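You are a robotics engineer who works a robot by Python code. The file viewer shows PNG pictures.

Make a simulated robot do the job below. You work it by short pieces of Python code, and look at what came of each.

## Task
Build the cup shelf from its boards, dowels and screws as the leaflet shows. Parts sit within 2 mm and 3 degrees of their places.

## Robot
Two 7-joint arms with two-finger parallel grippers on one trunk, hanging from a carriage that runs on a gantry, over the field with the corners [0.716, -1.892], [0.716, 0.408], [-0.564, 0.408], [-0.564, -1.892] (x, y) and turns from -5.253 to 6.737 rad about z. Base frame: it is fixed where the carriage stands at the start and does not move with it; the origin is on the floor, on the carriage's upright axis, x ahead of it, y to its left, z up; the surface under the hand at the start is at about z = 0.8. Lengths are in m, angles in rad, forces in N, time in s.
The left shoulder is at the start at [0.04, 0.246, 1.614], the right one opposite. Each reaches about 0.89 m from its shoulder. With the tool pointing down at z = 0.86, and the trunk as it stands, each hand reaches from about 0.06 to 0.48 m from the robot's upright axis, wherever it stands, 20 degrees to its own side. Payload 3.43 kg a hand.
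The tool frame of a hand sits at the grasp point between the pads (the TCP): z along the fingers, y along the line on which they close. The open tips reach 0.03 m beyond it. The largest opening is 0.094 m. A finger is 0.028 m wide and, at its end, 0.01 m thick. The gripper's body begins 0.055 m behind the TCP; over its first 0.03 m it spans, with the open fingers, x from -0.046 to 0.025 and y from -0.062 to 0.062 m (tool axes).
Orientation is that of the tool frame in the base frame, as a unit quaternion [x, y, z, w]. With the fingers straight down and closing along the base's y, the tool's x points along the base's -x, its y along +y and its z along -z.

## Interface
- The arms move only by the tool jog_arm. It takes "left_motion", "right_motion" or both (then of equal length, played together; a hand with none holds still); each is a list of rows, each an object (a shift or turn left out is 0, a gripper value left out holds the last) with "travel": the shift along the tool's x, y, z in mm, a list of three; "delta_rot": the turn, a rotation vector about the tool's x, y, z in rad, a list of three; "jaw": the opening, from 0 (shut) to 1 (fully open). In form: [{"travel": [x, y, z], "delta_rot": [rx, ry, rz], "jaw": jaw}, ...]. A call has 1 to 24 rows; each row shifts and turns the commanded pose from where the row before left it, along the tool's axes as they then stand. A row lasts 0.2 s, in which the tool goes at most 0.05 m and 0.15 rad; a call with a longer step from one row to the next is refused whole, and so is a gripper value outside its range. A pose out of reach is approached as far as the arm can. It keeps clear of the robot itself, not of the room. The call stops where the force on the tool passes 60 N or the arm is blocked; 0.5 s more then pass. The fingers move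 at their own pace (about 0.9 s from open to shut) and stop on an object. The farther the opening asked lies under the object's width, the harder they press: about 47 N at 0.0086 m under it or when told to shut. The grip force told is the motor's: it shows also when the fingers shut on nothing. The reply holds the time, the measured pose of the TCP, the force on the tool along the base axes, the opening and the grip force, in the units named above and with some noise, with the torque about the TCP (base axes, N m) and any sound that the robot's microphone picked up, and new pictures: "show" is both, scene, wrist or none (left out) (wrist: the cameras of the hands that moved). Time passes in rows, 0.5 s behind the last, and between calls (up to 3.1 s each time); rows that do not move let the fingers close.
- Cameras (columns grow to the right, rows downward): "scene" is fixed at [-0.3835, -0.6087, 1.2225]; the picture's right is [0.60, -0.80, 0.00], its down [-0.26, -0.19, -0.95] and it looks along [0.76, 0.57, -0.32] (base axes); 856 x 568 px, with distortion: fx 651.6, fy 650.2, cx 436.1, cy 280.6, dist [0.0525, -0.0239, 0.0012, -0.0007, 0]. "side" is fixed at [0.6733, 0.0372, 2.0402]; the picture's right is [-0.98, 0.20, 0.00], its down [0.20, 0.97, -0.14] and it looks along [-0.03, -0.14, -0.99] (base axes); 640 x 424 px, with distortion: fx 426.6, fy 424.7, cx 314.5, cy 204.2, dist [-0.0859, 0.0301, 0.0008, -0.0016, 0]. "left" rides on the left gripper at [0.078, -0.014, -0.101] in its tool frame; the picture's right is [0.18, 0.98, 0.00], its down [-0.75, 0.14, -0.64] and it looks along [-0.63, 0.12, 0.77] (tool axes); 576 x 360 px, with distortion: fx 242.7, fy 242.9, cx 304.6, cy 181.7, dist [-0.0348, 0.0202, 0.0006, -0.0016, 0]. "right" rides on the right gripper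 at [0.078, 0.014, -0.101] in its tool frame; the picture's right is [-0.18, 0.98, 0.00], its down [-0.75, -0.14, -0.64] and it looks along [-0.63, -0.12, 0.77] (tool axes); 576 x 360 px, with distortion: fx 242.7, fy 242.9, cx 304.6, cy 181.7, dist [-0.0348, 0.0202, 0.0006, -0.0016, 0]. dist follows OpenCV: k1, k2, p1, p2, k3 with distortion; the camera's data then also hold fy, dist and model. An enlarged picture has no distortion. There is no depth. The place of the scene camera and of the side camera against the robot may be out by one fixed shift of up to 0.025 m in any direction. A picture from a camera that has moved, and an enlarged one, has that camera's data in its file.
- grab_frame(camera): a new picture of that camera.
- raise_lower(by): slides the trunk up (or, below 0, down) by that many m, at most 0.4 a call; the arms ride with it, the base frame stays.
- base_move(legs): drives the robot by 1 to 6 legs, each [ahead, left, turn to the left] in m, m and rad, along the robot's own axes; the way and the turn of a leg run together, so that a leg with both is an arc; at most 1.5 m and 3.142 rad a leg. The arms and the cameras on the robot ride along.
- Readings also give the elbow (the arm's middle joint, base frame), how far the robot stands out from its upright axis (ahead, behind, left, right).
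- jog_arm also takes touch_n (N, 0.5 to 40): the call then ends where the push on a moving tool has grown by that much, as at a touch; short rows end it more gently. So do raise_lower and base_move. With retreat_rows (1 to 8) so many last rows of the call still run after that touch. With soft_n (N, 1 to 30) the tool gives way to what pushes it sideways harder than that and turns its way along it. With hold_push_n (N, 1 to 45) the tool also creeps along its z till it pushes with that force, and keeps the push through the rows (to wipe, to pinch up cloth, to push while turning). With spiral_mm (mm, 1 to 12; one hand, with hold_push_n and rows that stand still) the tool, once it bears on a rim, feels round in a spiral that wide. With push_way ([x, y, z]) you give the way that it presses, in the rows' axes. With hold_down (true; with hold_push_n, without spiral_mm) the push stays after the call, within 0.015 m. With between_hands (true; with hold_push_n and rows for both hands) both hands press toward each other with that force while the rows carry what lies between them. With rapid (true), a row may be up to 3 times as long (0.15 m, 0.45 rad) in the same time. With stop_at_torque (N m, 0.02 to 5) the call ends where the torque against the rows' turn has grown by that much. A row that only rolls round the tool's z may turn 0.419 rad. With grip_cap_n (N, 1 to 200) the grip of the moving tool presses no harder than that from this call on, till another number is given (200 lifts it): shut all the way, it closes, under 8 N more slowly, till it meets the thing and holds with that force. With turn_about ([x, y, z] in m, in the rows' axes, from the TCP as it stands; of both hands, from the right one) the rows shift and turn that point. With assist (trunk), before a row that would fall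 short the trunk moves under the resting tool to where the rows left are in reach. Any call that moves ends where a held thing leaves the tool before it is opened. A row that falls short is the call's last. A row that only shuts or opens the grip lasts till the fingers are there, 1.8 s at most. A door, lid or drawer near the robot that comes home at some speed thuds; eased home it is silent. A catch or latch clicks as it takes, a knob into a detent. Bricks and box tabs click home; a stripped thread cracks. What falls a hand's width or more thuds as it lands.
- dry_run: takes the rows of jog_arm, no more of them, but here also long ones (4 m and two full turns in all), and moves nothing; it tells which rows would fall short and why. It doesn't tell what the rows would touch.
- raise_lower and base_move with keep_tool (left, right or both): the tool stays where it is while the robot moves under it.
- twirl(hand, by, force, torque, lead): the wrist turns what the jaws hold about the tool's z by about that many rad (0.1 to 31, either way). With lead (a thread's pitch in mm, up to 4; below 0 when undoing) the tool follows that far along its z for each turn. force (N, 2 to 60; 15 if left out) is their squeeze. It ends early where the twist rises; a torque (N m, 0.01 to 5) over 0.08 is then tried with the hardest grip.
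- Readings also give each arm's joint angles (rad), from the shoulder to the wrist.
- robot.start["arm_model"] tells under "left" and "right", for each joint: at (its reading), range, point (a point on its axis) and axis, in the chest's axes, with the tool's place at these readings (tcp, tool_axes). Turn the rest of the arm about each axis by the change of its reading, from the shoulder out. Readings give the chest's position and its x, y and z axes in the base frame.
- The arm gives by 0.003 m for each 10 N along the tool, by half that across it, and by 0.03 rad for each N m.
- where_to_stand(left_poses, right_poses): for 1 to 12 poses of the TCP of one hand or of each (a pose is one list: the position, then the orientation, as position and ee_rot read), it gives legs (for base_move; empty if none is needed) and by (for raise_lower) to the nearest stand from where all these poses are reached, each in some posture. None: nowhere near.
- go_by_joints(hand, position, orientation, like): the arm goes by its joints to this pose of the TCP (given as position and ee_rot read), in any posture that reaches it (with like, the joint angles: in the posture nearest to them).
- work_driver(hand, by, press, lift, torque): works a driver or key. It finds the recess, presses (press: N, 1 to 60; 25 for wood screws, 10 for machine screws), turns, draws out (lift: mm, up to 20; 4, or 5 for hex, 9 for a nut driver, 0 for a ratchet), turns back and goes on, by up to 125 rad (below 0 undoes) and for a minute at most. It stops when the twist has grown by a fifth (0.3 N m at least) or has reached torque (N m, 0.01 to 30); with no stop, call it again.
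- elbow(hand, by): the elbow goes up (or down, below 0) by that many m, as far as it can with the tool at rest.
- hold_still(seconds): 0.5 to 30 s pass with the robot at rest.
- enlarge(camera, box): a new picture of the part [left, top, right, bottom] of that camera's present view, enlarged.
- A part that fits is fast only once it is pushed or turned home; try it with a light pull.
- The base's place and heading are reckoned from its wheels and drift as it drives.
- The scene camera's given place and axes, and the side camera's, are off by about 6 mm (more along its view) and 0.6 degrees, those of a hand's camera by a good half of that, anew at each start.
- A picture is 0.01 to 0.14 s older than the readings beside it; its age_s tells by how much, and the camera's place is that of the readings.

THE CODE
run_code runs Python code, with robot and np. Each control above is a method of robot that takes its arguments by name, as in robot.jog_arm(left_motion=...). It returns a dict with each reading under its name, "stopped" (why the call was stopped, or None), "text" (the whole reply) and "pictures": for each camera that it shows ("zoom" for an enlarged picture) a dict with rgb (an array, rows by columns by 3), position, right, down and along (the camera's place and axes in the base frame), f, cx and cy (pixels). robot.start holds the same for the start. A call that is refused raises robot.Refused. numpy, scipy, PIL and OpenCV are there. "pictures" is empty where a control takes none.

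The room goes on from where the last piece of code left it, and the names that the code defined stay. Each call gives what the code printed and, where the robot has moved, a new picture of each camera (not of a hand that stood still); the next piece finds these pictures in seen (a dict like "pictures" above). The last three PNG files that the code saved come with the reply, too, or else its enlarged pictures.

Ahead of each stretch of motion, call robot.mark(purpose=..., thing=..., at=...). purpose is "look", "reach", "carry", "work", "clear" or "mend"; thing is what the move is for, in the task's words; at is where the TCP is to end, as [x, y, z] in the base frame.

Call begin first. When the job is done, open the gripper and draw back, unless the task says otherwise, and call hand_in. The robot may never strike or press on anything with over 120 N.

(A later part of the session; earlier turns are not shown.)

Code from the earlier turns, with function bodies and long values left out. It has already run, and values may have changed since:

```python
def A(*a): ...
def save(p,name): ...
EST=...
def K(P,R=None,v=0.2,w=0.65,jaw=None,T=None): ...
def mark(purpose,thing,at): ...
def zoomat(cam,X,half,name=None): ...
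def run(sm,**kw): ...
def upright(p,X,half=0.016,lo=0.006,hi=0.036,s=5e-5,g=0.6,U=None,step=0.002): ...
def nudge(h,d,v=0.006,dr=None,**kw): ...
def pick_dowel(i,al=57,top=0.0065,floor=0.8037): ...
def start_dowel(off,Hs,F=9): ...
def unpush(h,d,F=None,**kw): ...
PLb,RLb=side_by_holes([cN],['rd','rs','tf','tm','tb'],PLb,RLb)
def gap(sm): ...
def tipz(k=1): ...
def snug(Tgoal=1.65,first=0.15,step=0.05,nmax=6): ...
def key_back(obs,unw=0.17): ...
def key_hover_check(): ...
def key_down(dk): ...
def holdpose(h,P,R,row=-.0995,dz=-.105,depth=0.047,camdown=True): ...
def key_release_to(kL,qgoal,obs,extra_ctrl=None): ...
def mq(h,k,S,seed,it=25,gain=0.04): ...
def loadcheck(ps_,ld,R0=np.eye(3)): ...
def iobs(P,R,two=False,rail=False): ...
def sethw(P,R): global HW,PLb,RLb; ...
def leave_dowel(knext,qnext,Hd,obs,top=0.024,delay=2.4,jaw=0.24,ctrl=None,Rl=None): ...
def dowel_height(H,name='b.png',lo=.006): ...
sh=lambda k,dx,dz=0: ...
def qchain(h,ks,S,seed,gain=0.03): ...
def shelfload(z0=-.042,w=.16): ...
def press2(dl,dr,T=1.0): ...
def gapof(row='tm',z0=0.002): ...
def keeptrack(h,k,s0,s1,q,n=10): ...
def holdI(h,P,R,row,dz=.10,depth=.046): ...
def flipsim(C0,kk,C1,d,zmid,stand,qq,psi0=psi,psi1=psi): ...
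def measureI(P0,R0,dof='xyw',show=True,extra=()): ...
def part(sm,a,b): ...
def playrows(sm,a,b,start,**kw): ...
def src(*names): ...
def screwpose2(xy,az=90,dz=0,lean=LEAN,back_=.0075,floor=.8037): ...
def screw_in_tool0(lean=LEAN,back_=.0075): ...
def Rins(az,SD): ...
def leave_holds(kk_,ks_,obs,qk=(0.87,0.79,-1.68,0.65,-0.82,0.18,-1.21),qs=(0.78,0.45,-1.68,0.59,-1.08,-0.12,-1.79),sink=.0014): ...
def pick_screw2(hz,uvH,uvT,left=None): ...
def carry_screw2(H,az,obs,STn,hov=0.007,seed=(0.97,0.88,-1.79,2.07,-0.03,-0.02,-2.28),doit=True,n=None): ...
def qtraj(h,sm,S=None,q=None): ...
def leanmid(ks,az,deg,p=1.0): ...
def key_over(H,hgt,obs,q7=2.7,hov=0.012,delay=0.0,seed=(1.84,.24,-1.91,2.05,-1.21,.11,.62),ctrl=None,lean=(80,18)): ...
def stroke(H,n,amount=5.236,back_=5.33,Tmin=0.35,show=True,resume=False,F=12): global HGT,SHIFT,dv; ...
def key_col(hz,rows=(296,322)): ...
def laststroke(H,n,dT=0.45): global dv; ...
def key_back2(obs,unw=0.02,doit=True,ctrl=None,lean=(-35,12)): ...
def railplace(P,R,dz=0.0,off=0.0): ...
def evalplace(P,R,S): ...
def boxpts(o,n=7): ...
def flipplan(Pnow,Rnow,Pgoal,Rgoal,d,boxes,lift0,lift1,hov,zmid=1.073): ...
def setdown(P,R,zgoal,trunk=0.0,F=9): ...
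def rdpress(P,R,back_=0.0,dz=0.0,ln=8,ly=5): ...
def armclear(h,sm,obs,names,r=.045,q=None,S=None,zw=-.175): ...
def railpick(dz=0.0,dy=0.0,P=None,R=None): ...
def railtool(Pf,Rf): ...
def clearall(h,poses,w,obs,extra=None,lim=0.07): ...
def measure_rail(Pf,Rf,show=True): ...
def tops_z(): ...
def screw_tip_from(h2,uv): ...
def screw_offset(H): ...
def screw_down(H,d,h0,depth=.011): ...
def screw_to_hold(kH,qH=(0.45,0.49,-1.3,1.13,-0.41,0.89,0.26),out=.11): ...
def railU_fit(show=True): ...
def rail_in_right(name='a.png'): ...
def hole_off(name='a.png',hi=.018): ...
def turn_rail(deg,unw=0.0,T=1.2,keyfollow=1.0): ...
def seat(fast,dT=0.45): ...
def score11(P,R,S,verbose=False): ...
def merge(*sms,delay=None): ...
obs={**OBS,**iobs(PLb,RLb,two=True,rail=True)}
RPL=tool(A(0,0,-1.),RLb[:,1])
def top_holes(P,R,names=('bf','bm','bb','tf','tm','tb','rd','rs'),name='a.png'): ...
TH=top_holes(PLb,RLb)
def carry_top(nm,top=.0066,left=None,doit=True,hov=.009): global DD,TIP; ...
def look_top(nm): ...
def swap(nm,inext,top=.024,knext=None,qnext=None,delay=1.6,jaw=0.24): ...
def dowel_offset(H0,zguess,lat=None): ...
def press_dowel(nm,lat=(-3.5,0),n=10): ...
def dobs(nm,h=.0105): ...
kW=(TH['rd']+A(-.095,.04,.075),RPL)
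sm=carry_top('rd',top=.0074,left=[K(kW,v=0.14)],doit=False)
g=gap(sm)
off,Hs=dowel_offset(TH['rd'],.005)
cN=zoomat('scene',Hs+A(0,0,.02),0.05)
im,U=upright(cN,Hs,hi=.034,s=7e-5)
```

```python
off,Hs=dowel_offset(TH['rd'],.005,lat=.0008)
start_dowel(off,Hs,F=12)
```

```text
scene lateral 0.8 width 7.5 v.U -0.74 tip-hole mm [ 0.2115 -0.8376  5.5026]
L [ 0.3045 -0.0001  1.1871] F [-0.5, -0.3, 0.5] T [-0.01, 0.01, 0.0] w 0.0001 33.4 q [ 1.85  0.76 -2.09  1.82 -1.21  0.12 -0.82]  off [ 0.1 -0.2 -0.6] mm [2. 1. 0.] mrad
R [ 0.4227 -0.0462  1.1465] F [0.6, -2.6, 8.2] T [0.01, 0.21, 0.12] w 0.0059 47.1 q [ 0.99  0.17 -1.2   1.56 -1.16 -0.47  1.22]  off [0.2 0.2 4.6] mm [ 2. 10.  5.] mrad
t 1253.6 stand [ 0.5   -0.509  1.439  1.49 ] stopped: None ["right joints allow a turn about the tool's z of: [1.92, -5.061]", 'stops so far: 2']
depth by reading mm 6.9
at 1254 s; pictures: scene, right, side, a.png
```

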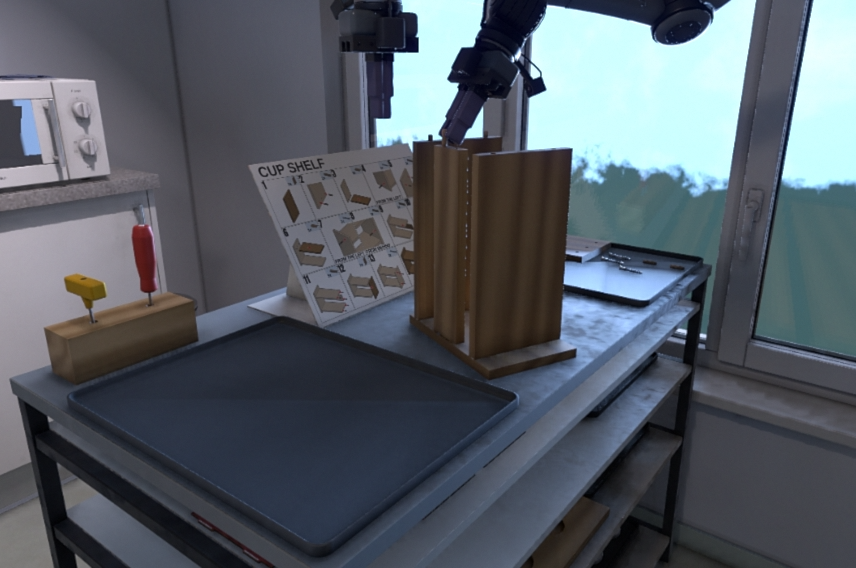

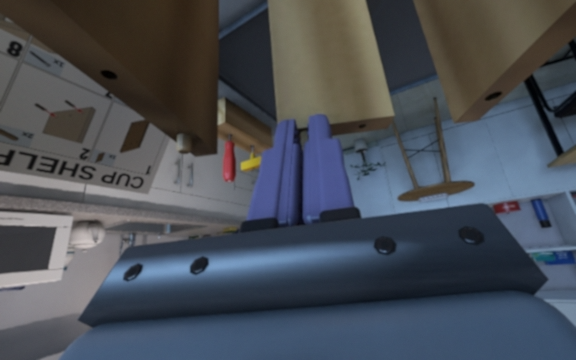

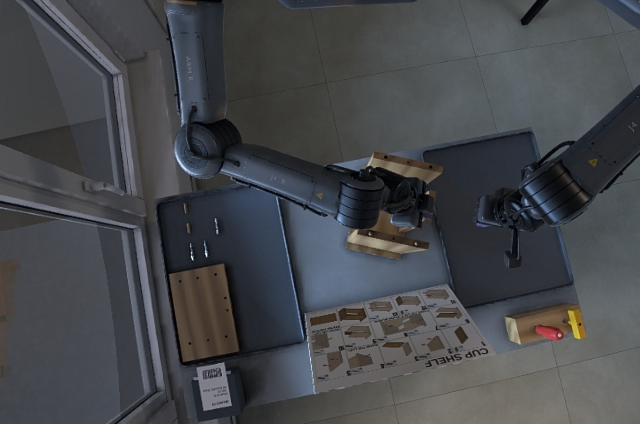

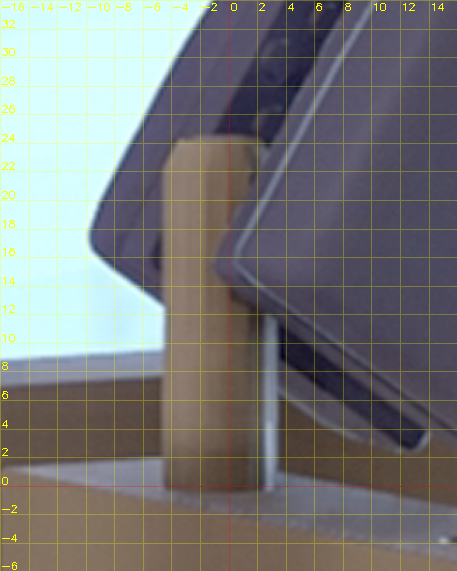

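```python
TH['rd']=TH['rd']+A(.0003,.0003,0)
sm,kp=swap('rd',4)
mark('reach','dowel',kp[0]); r=run(sm)
cN=zoomat('scene',TH['rd']+A(0,0,.02),0.05); im,U=upright(cN,TH['rd'],hi=.04,s=8e-5); save(im,'a.png')
```

```text
left 30 rows; margin 0.25 at 11 q end [ 1.79  0.56 -2.02  1.88 -1.2   0.07 -0.56] elbow z min 1.54
     [(0.0289, 'tips', 'railI', 15), (0.0566, 'tips', 'dwbb', 15), (0.0579, 'tips', 'shelfB', 15), (0.0589, 'fingers', 'railI', 15)]
right 30 rows; margin 0.24 at 6 q end [ 0.    0.99 -1.32  1.17  0.75  0.08 -1.86] elbow z min 1.28
     [(0.0071, 'tips', 'railI', 0), (0.0207, 'tips', 'rimS', 29), (0.0262, 'tips', 'table', 29), (0.027, 'fingers', 'rimS', 29)]
hands apart (0.063, 4) {'table': (0.04, 21), 'rimS': (0.032, 21), 'shelfB': (0.045, 3), 'railI': (0.052, 0), 'dwbb': (0.053, 0), 'dwbf': (0.044, 2)}
L [ 0.3993 -0.04    1.1727] F [0.1, -0.5, -0.4] T [0.01, -0.01, 0.02] w 0.0001 33.6 q [ 1.79  0.56 -2.02  1.88 -1.19  0.08 -0.56]  off [ 0.9 -1.1  0.4] mm [-6. -2.  2.] mrad
R [ 1.0124 -0.2461  0.8563] F [0.2, 0.6, 0.1] T [-0.01, -0.02, 0.0] w 0.0218 0.1 q [-0.    0.99 -1.33  1.18  0.77  0.07 -1.86]  off [ 0.3 -5.1  2.5] mm [ 6. -6. -7.] mrad
t 1261.8 stand [ 0.5   -0.509  1.439  1.49 ] stopped: None ["left joints allow a turn about the tool's z of: [2.618, -3.491]", "right joints allow a turn about the tool's z of: [6.283, -1.396]", 'stops so far: 2']
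at 1262 s; pictures: scene, right, left, side, a.png
```

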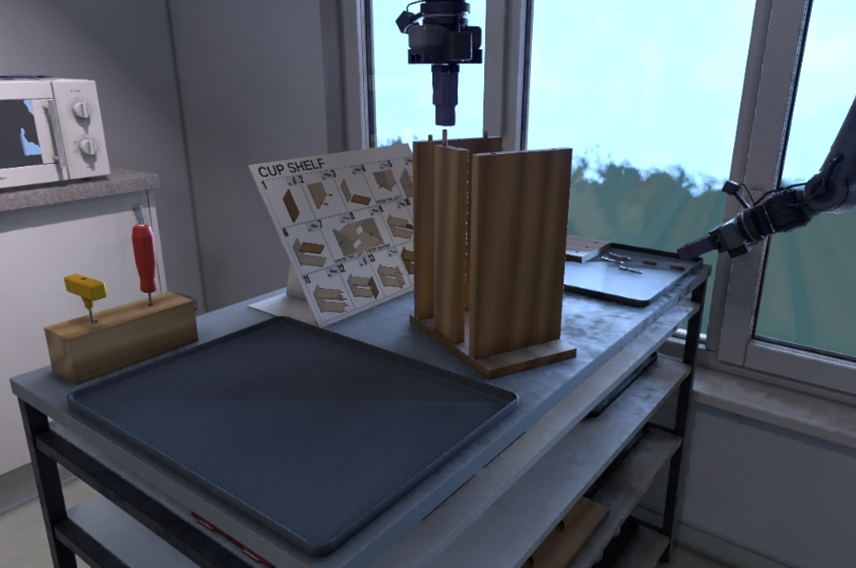

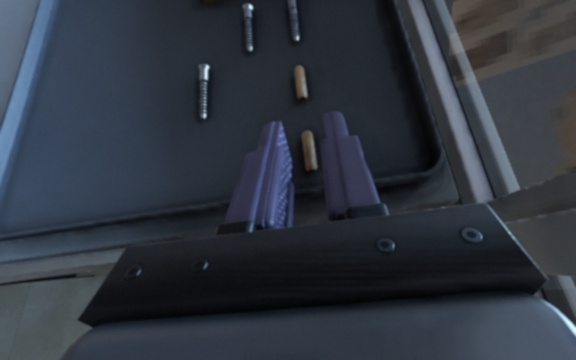

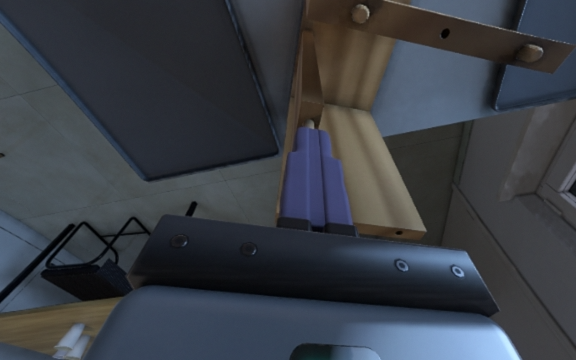

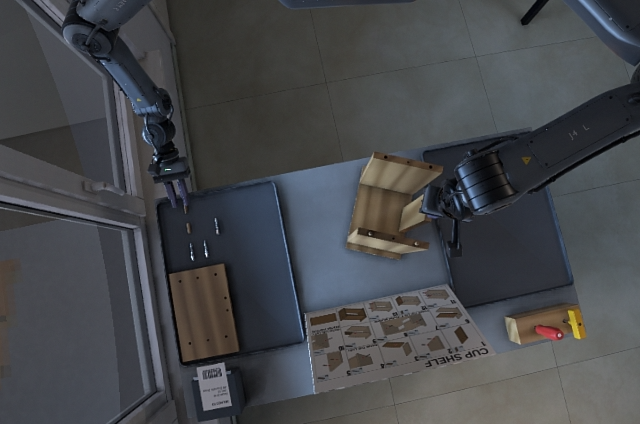

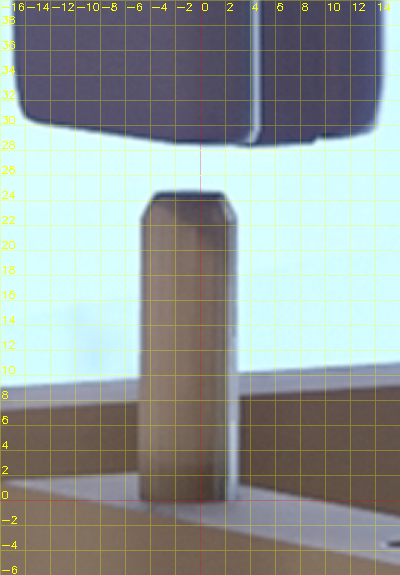

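```python
press_dowel('rd',lat=(-4.0,1.0))
```

```text
L [ 0.3998 -0.0406  1.1528] F [-3.4, -6.5, 42.3] T [-0.09, 0.06, -0.01] w 0.0001 33.6 q [ 1.74  0.56 -2.04  1.87 -1.17  0.03 -0.57] 
R [ 1.0123 -0.2444  0.8543] F [0.1, 0.5, 0.0] T [0.0, -0.04, 0.05] w 0.0218 0.1 q [-0.    0.99 -1.33  1.17  0.77  0.07 -1.86] 
t 1264.3 stand [ 0.498 -0.508  1.439  1.49 ] stopped: None ["left joints allow a turn about the tool's z of: [2.618, -3.665]", 'stops so far: 2']
tip above top mm 9.3 F in board frame [-0.4927 -7.319  42.3   ]
at 1265 s; pictures: scene, left, side, a.png
```

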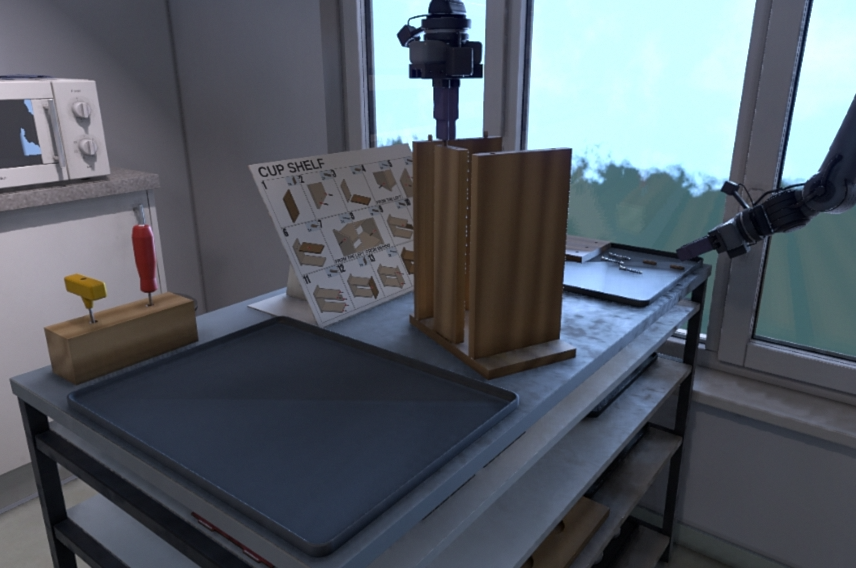

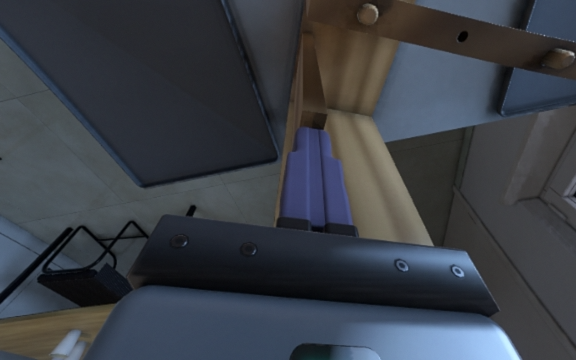

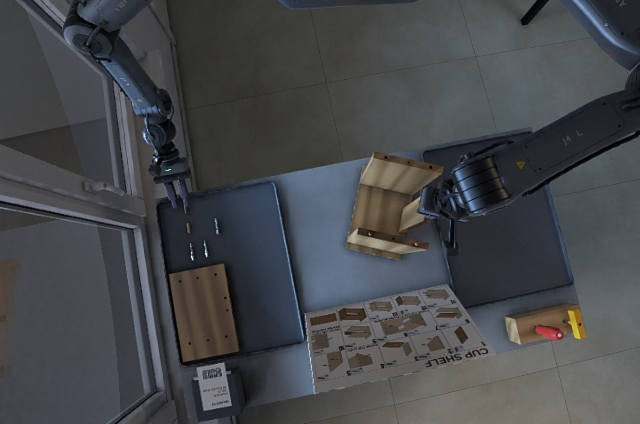

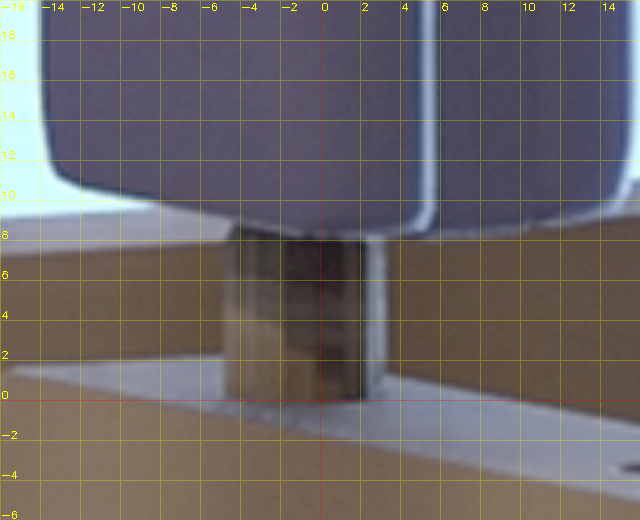

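```python
mark('clear','dowel',EST['left'][0]+A(0,0,.025)); r=unpush('left',A(0,0,.025))
cN=zoomat('scene',TH['rd']+A(0,0,.01),0.05); im,U=upright(cN,TH['rd'],hi=.02,s=5e-5); save(im,'b.png')
pick_dowel(4)
```

```text
L [ 0.3978 -0.0429  1.1743] F [-0.2, 0.7, 0.4] T [-0.01, 0.0, 0.02] w 0.0001 33.9 q [ 1.78  0.57 -2.01  1.9  -1.21  0.07 -0.56]  off [-2.  -2.3 -3.5] mm [-8.  5. -3.] mrad
R [ 1.0129 -0.245   0.8543] F [0.2, 0.0, -0.1] T [0.0, -0.02, -0.03] w 0.0218 0.1 q [-0.    0.99 -1.33  1.18  0.77  0.07 -1.86]  off [ 1.2 -1.3  0. ] mm [-2. -1. -2.] mrad
t 1265.7 stand [ 0.499 -0.509  1.439  1.489] stopped: None ["left joints allow a turn about the tool's z of: [2.618, -3.491]", 'stops so far: 2']
dowel [ 1.0128 -0.2139  0.8077] yaw -0.0 l,r [0.0298 0.0043] med px 0.27
L [ 0.3978 -0.0428  1.1743] F [-0.2, -0.1, 0.1] T [-0.01, 0.0, 0.01] w 0.0001 33.7 q [ 1.78  0.57 -2.01  1.9  -1.21  0.07 -0.56]  off [0.  0.1 0. ] mm [-1.  2. -0.] mrad
R [ 1.0108 -0.2404  0.8325] F [0.5, -0.6, -0.6] T [-0.01, -0.02, 0.01] w 0.0218 0.1 q [ 0.02  0.91 -1.32  1.04  0.74  0.13 -1.84]  off [-0.3 -1.7  6.7] mm [ 0. -1. -2.] mrad
t 1268.3 stand [ 0.499 -0.509  1.439  1.489] stopped: stopped in row 9 (right hand): the force on the tool changed by as much as was asked; the commanded pose now lies on the row's line, as far along as the tool got ["right joints allow a turn about the tool's z of: [6.283, -1.745]", 'stops so far: 2', "stopped in row 9 (right hand): the force on the tool changed by as much as was asked; the commanded pose now lies on the row's line, as far along as the tool got"]
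corner A [ 1.0108 -0.2229  0.8044] aim [ 1.0111 -0.2212  0.8037]
L [ 0.3978 -0.0428  1.1743] F [-0.5, -0.1, 0.1] T [0.02, 0.01, 0.02] w 0.0001 33.8 q [ 1.78  0.57 -2.01  1.9  -1.21  0.07 -0.56]  off [0.  0.1 0. ] mm [-1.  1. -0.] mrad
R [ 1.0108 -0.2404  0.8326] F [-0.5, -0.2, 0.6] T [0.0, 0.02, 0.0] w 0.0063 46.7 q [ 0.02  0.91 -1.32  1.04  0.74  0.13 -1.84]  off [ 0.1 -0.1  0.1] mm [-3. -1.  1.] mrad
t 1269.0 stand [ 0.499 -0.509  1.439  1.489] stopped: None ["right joints allow a turn about the tool's z of: [6.283, -1.745]", 'stops so far: 2']
at 1269 s; pictures: scene, right, left, side, b.png, a.png
```

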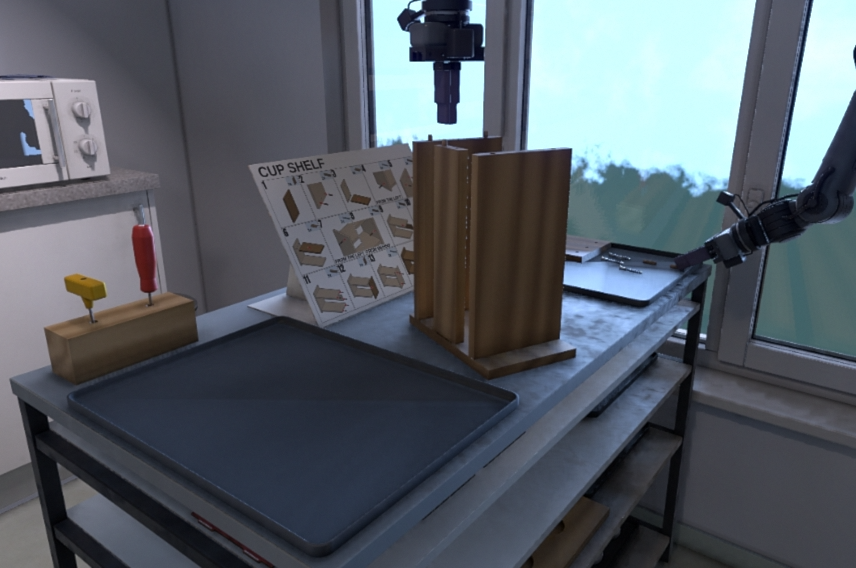

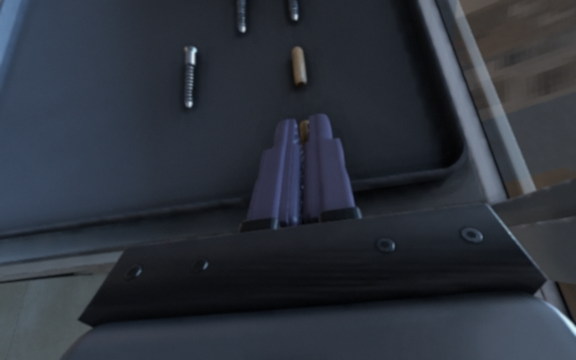

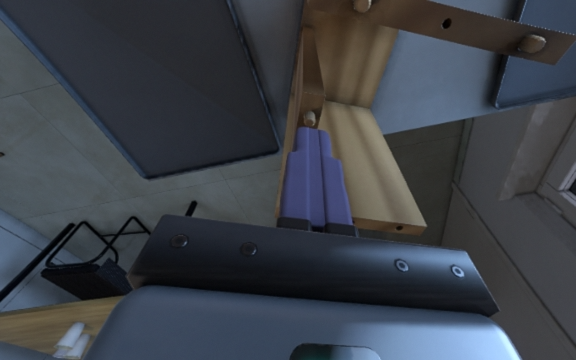

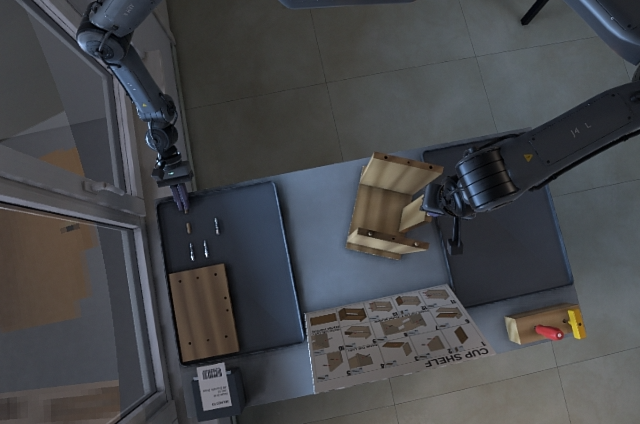

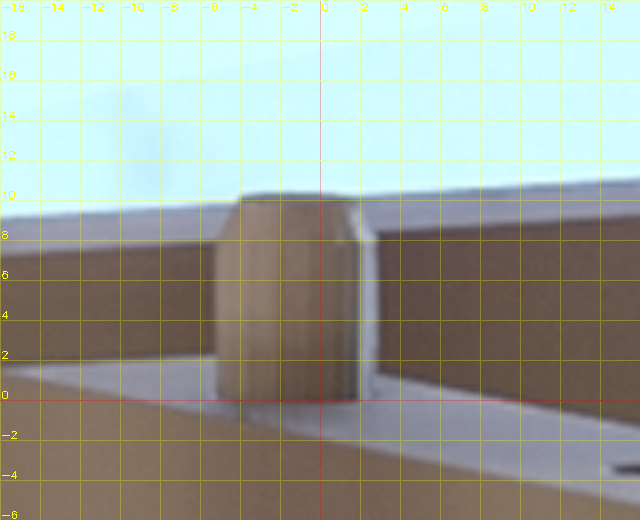

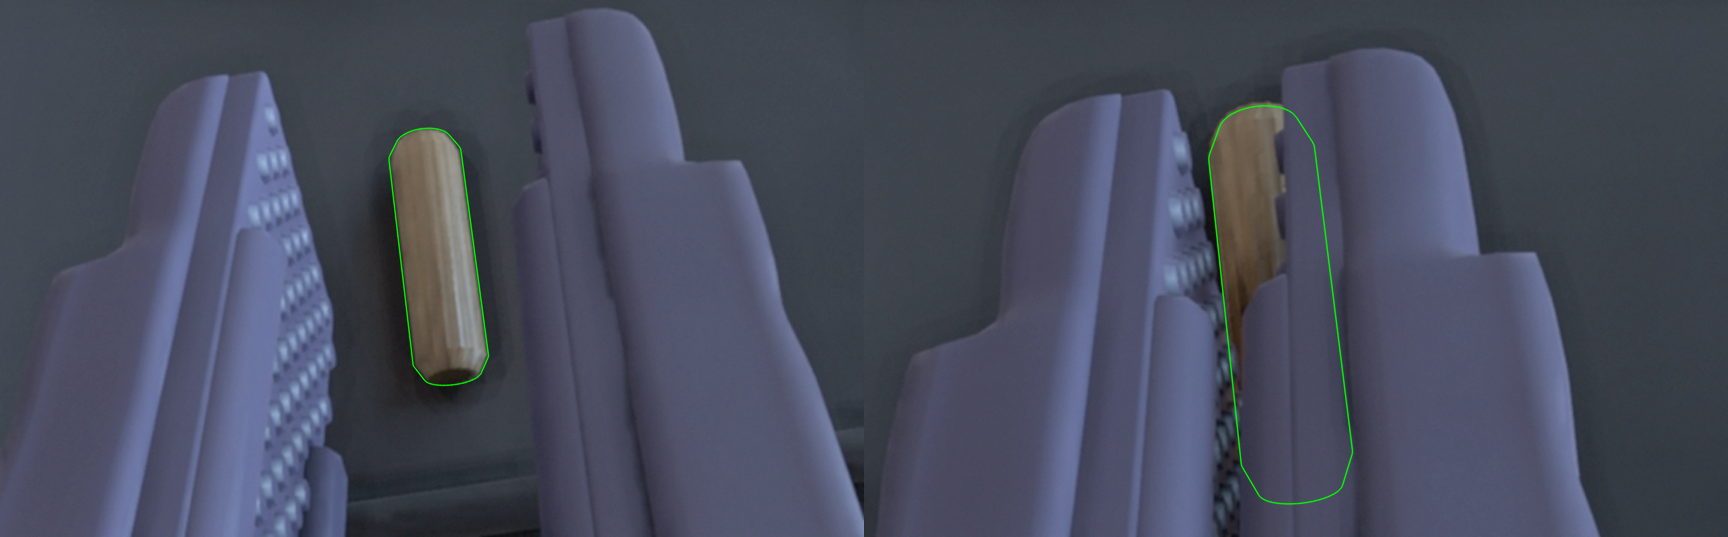

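```python
dobs('rd'); TH.update(top_holes(PLb,RLb,names=('tf','tm','tb'))); print()
kW=(TH['rd']+A(-.085,-.0,.07),RPL)
sm=carry_top('tb',top=.007,left=[K(kW,v=0.1)],doit=False)
g=gap(sm); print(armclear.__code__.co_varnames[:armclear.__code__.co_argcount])
if g[0]>0.04:
    mark('carry','dowel',sm['right'][0][-1][0]-A(0,0,.015)); run(sm); off,Hs=look_top('tb')
```

```text
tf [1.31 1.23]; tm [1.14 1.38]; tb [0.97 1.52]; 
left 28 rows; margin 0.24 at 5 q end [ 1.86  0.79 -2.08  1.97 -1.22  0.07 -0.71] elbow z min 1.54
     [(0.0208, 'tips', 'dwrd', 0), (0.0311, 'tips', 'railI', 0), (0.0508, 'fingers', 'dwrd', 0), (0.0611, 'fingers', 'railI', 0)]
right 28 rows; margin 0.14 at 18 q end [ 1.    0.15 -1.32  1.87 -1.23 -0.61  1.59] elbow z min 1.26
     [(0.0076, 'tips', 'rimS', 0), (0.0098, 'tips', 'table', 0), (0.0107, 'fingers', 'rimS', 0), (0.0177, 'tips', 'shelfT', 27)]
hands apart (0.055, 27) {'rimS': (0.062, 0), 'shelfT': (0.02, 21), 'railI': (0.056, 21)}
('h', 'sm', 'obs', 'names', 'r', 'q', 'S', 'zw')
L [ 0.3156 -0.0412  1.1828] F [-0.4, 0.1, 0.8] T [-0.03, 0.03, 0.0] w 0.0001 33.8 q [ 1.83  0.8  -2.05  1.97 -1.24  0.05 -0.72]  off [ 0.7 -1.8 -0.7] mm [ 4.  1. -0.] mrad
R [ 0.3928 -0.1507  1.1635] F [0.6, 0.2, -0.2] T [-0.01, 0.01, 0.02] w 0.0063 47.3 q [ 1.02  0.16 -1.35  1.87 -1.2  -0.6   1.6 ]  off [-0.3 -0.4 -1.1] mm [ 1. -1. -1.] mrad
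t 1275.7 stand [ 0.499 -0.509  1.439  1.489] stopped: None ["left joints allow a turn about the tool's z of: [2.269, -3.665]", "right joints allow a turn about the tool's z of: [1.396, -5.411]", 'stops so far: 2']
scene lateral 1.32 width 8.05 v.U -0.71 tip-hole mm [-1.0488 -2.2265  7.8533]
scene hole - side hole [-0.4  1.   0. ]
at 1276 s; pictures: scene, right, left, side, a.png
```

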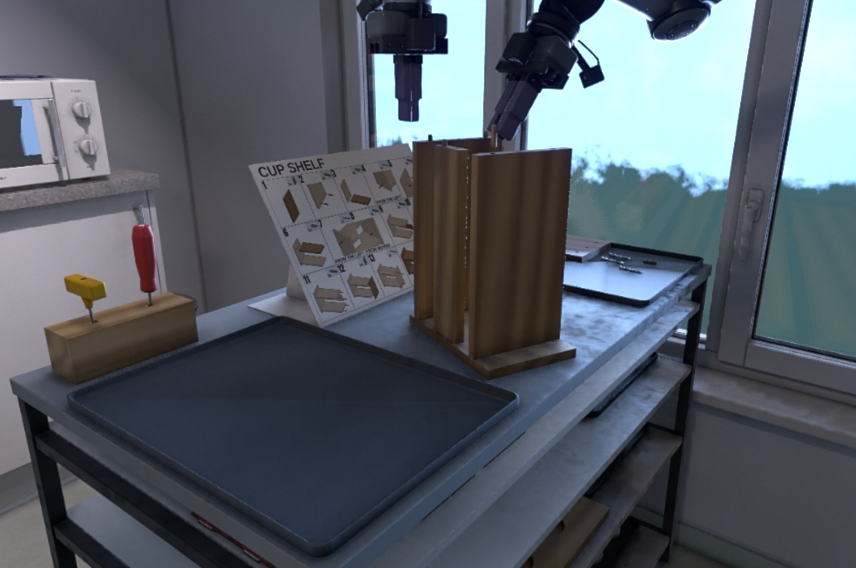

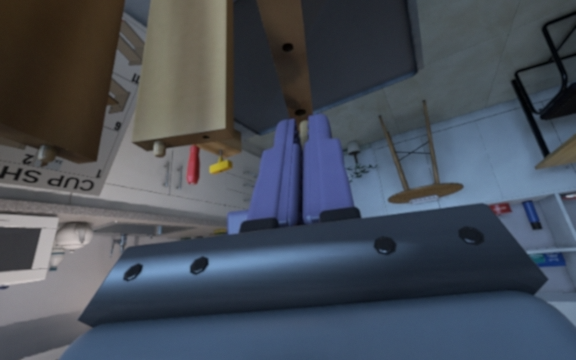

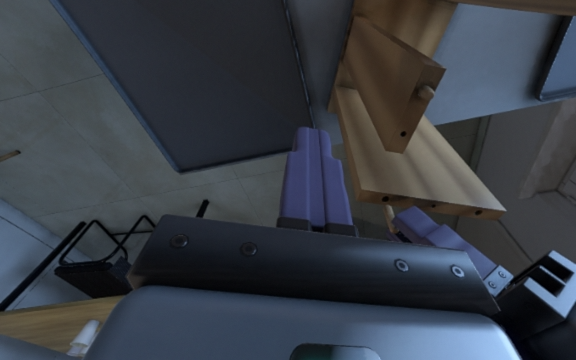

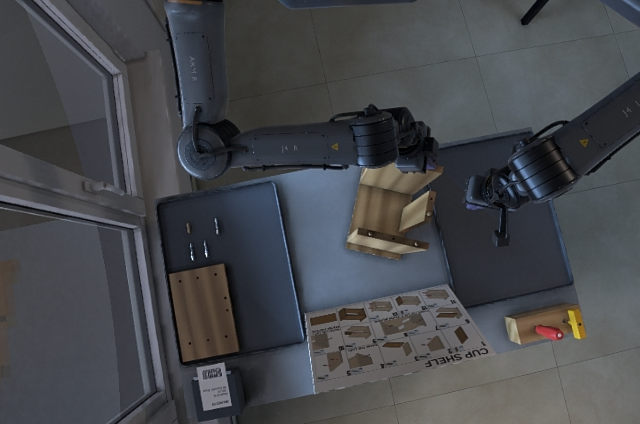

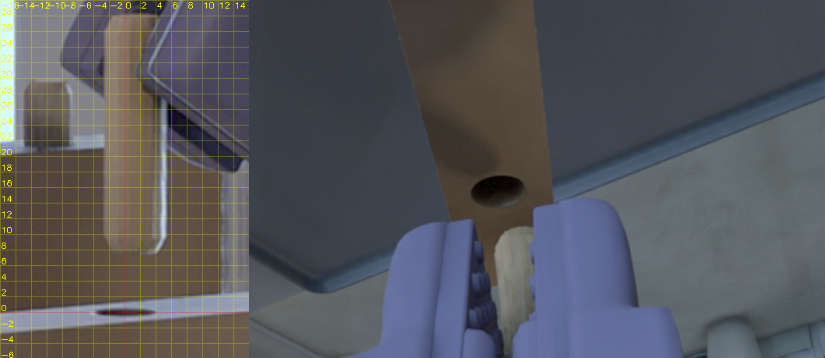

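```python
start_dowel(off,Hs,F=12)
```

```text
L [ 0.3156 -0.0412  1.1828] F [-0.4, 0.1, -0.7] T [0.0, -0.02, 0.01] w 0.0001 33.9 q [ 1.83  0.8  -2.05  1.97 -1.24  0.05 -0.72]  off [0.  0.1 0. ] mm [0. 0. 0.] mrad
R [ 0.3931 -0.1496  1.1462] F [-0.9, -1.9, 8.3] T [-0.01, 0.13, 0.0] w 0.0063 47.0 q [ 0.99  0.17 -1.37  1.85 -1.15 -0.61  1.53]  off [-0.7 -1.1  2.1] mm [-1.  8.  2.] mrad
t 1278.6 stand [ 0.499 -0.509  1.439  1.489] stopped: None ["right joints allow a turn about the tool's z of: [1.571, -5.236]", 'stops so far: 2']
depth by reading mm 9.4
at 1279 s; pictures: scene, right, side, a.png
```

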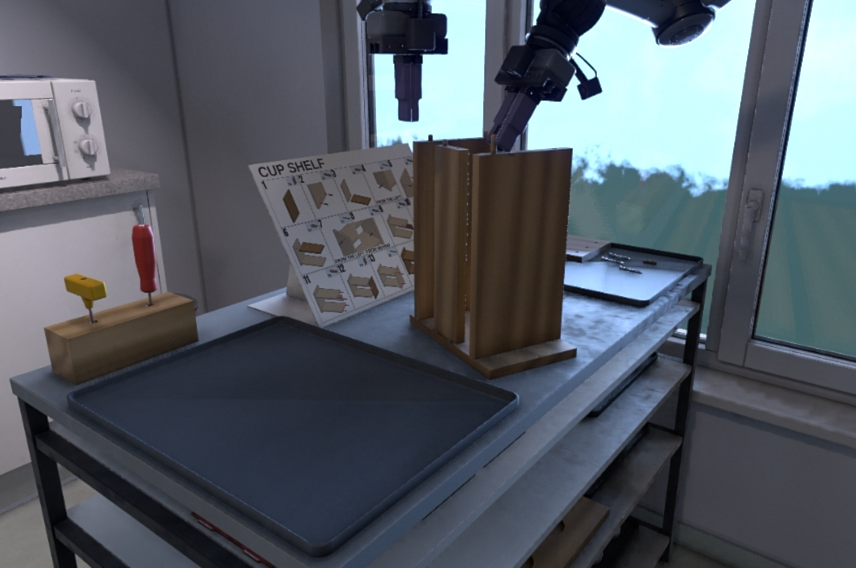

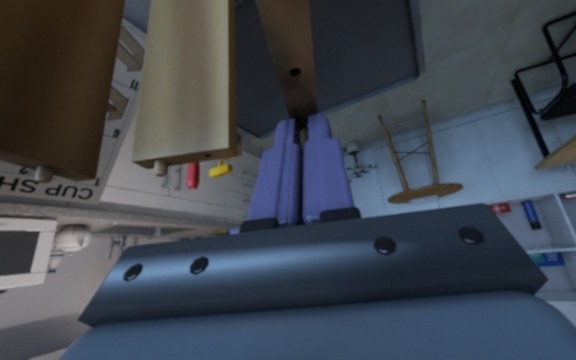

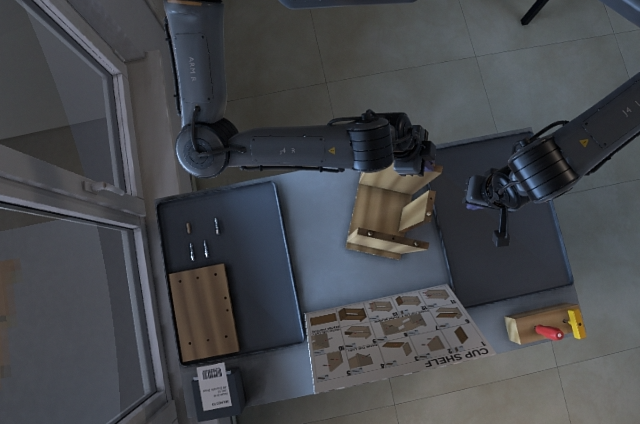

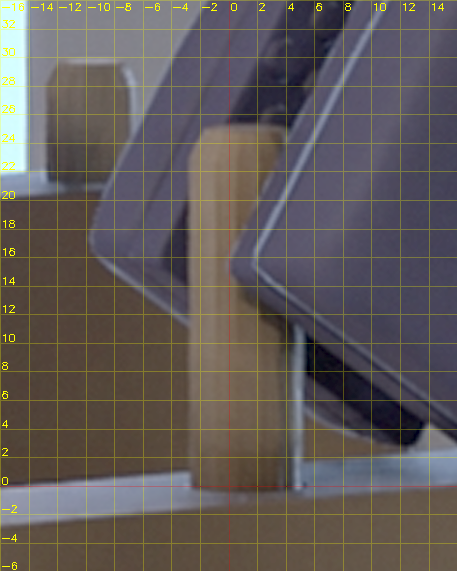

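```python
sm,kp=swap('tb',6,top=.025)
mark('reach','dowel',kp[0]); r=run(sm)
cN=zoomat('scene',TH['tb']+A(0,0,.02),0.05); im,U=upright(cN,TH['tb'],hi=.04,s=8e-5); save(im,'a.png')
```

```text
left 31 rows; margin 0.23 at 0 q end [ 1.82  0.69 -2.04  2.27 -1.21 -0.05 -0.33] elbow z min 1.54
     [(0.0299, 'tips', 'shelfT', 16), (0.0451, 'tips', 'railI', 11), (0.0599, 'fingers', 'shelfT', 16), (0.0603, 'tips', 'dwrd', 10)]
right 31 rows; margin 0.19 at 11 q end [ 0.21  0.95 -1.48  1.11  0.69  0.03 -1.78] elbow z min 1.27
     [(0.0018, 'tips', 'shelfT', 0), (0.0249, 'fingers', 'shelfT', 0), (0.0262, 'tips', 'table', 30), (0.0294, 'body', 'rimS', 30)]
hands apart (0.055, 4) {'table': (0.039, 22), 'rimS': (0.043, 22), 'shelfT': (0.036, 0), 'railI': (0.063, 0)}
L [ 0.3689 -0.1412  1.1756] F [0.1, 0.3, 0.1] T [0.0, 0.03, -0.01] w 0.0001 33.2 q [ 1.77  0.71 -1.99  2.26 -1.25 -0.06 -0.34]  off [-1.4  0.   2.1] mm [-2. -4.  2.] mrad
R [ 1.0173 -0.1799  0.8563] F [-0.1, -0.6, -0.3] T [0.01, 0.02, -0.01] w 0.0222 0.0 q [ 0.21  0.96 -1.48  1.1   0.69  0.03 -1.78]  off [5.2 1.1 2.5] mm [ 2. -9.  5.] mrad
t 1286.8 stand [ 0.5   -0.51   1.439  1.49 ] stopped: None ["left joints allow a turn about the tool's z of: [2.618, -3.316]", "right joints allow a turn about the tool's z of: [6.283, -1.571]", 'stops so far: 2']
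at 1287 s; pictures: scene, right, left, side, a.png
```

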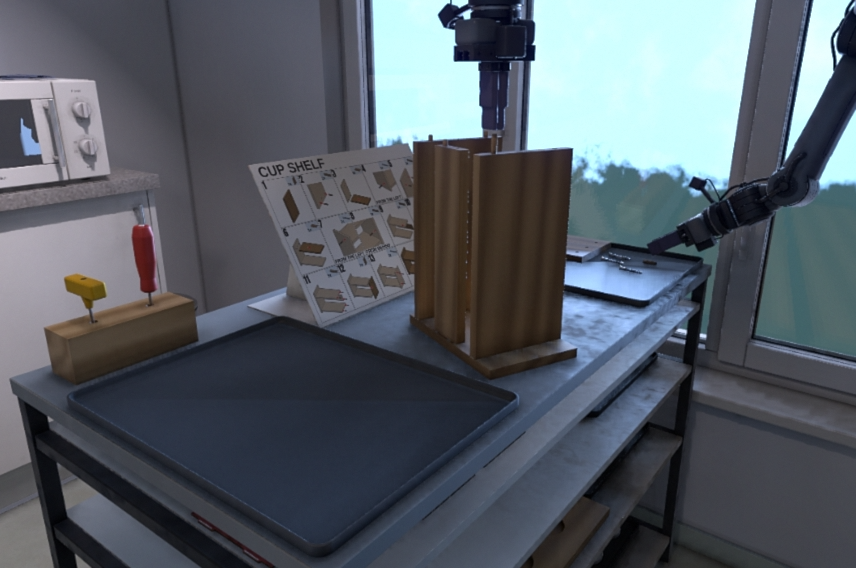

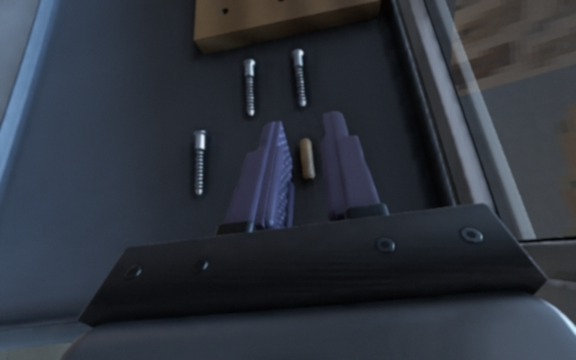

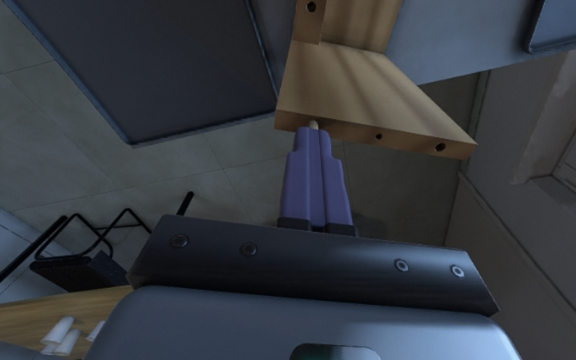

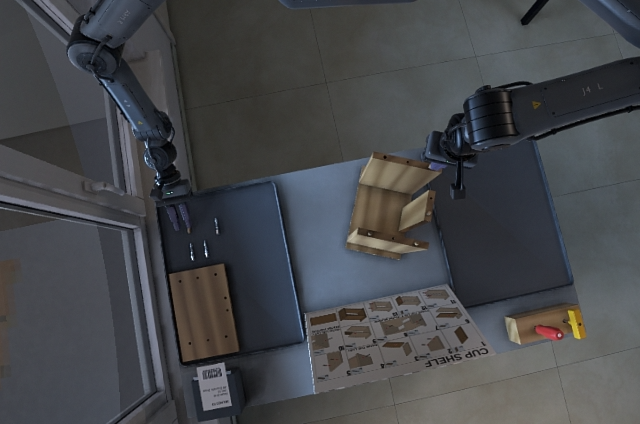

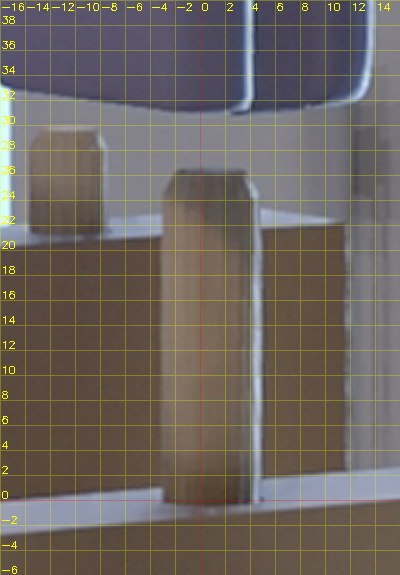

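```python
press_dowel('tb',lat=(-4.5,1.0),n=11)
```

```text
L [ 0.3698 -0.1406  1.1537] F [-2.0, -1.8, 41.5] T [-0.02, -0.03, -0.01] w 0.0001 33.1 q [ 1.71  0.71 -2.    2.24 -1.22 -0.13 -0.36] 
R [ 1.015  -0.1785  0.8564] F [0.1, -0.4, 1.5] T [0.01, -0.01, 0.0] w 0.0222 0.0 q [ 0.22  0.96 -1.48  1.1   0.69  0.03 -1.78] 
t 1289.2 stand [ 0.499 -0.508  1.439  1.491] stopped: None ["left joints allow a turn about the tool's z of: [2.618, -3.316]", 'stops so far: 2']
tip above top mm 10.2 F in board frame [-1.1052 -2.4533 41.5   ]
at 1289 s; pictures: scene, left, side, a.png
```

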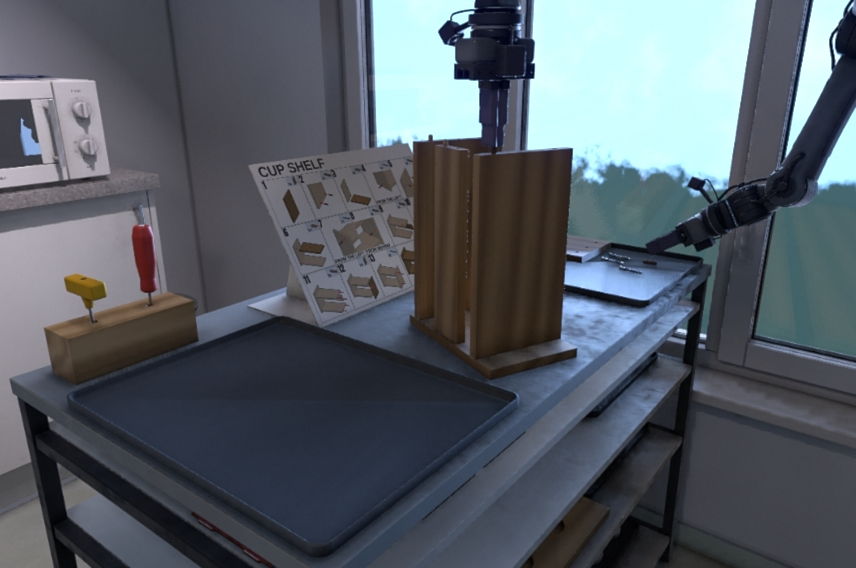

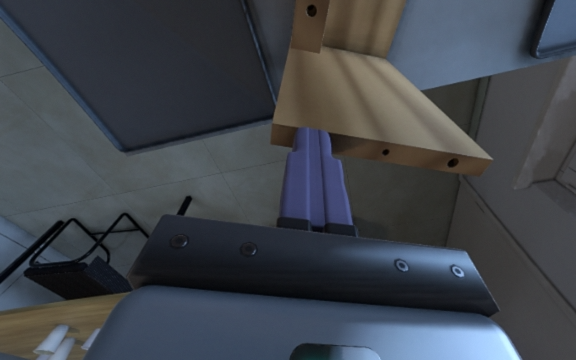

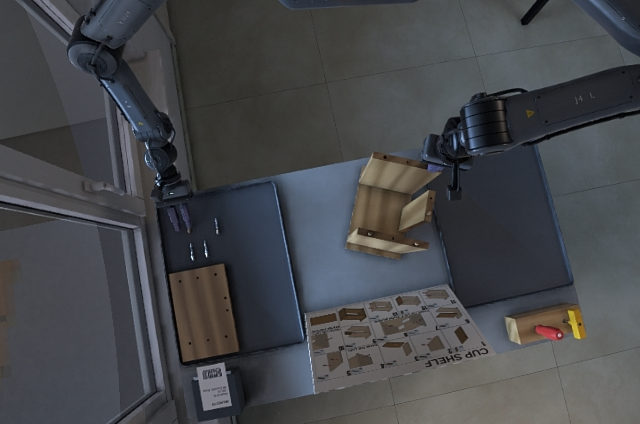

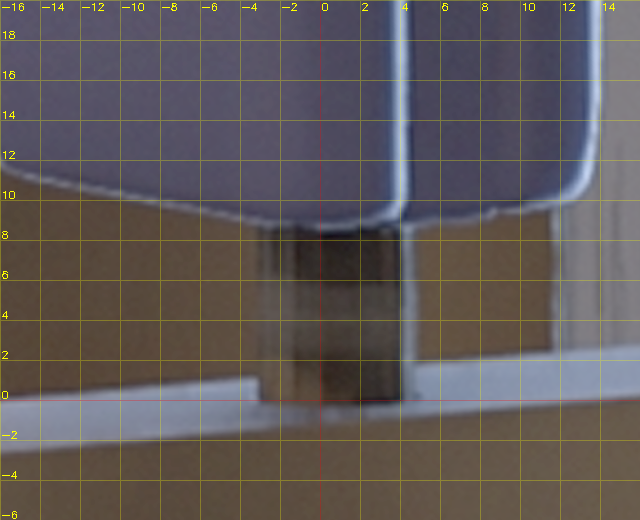

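```python
mark('clear','dowel',EST['left'][0]+A(0,0,.025)); r=unpush('left',A(0,0,.025))
cN=zoomat('scene',TH['tb']+A(0,0,.01),0.05); im,U=upright(cN,TH['tb'],hi=.02,s=5e-5); save(im,'b.png')
pick_dowel(6)
```

```text
L [ 0.3686 -0.1454  1.1776] F [-0.1, -0.1, 0.1] T [0.02, -0.01, 0.03] w 0.0001 33.4 q [ 1.76  0.72 -1.97  2.28 -1.27 -0.06 -0.33]  off [-1.2 -4.8 -1.1] mm [-6.  6. -0.] mrad
R [ 1.0145 -0.1791  0.8569] F [0.0, -0.9, -0.7] T [0.0, 0.01, -0.02] w 0.0222 0.1 q [ 0.22  0.96 -1.48  1.11  0.69  0.03 -1.79]  off [-1.  -1.2  1. ] mm [-3. -1.  1.] mrad
t 1290.4 stand [ 0.501 -0.51   1.439  1.491] stopped: None ["left joints allow a turn about the tool's z of: [2.618, -3.316]", 'stops so far: 2']
dowel [ 1.012  -0.155   0.8077] yaw 0.1 l,r [0.0296 0.0043] med px 0.27
L [ 0.3687 -0.1454  1.1773] F [-0.8, 0.3, 0.2] T [0.01, 0.01, 0.02] w 0.0001 34.1 q [ 1.76  0.72 -1.97  2.28 -1.27 -0.06 -0.33]  off [ 0.1  0.1 -0.6] mm [-2. -1. -0.] mrad
R [ 1.0115 -0.1808  0.8322] F [-0.3, -0.6, -0.1] T [0.04, 0.02, -0.01] w 0.0222 0.0 q [ 0.2   0.87 -1.47  0.97  0.69  0.07 -1.76]  off [ 0.4 -1.   6.4] mm [-5. -0. -3.] mrad
t 1293.0 stand [ 0.501 -0.51   1.439  1.491] stopped: stopped in row 10 (right hand): the force on the tool changed by as much as was asked; the commanded pose now lies on the row's line, as far along as the tool got ["right joints allow a turn about the tool's z of: [6.283, -1.745]", 'stops so far: 2', "stopped in row 10 (right hand): the force on the tool changed by as much as was asked; the commanded pose now lies on the row's line, as far along as the tool got"]
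corner A [ 1.0116 -0.1634  0.804 ] aim [ 1.0111 -0.1623  0.8037]
L [ 0.3686 -0.1453  1.1772] F [-1.0, -1.0, 0.2] T [0.01, 0.0, -0.03] w 0.0001 33.8 q [ 1.76  0.72 -1.97  2.28 -1.27 -0.06 -0.33]  off [-0.1  0.  -0.2] mm [-1. -1. -0.] mrad
R [ 1.0116 -0.1808  0.8322] F [0.1, -0.5, 0.1] T [0.0, -0.03, 0.0] w 0.006 46.7 q [ 0.2   0.87 -1.47  0.97  0.69  0.07 -1.76]  off [ 0.1 -0.1  0. ] mm [0. 0. 0.] mrad
t 1294.0 stand [ 0.501 -0.51   1.439  1.491] stopped: None ["right joints allow a turn about the tool's z of: [6.283, -1.745]", 'stops so far: 2']
at 1294 s; pictures: scene, right, left, side, b.png, a.png
```

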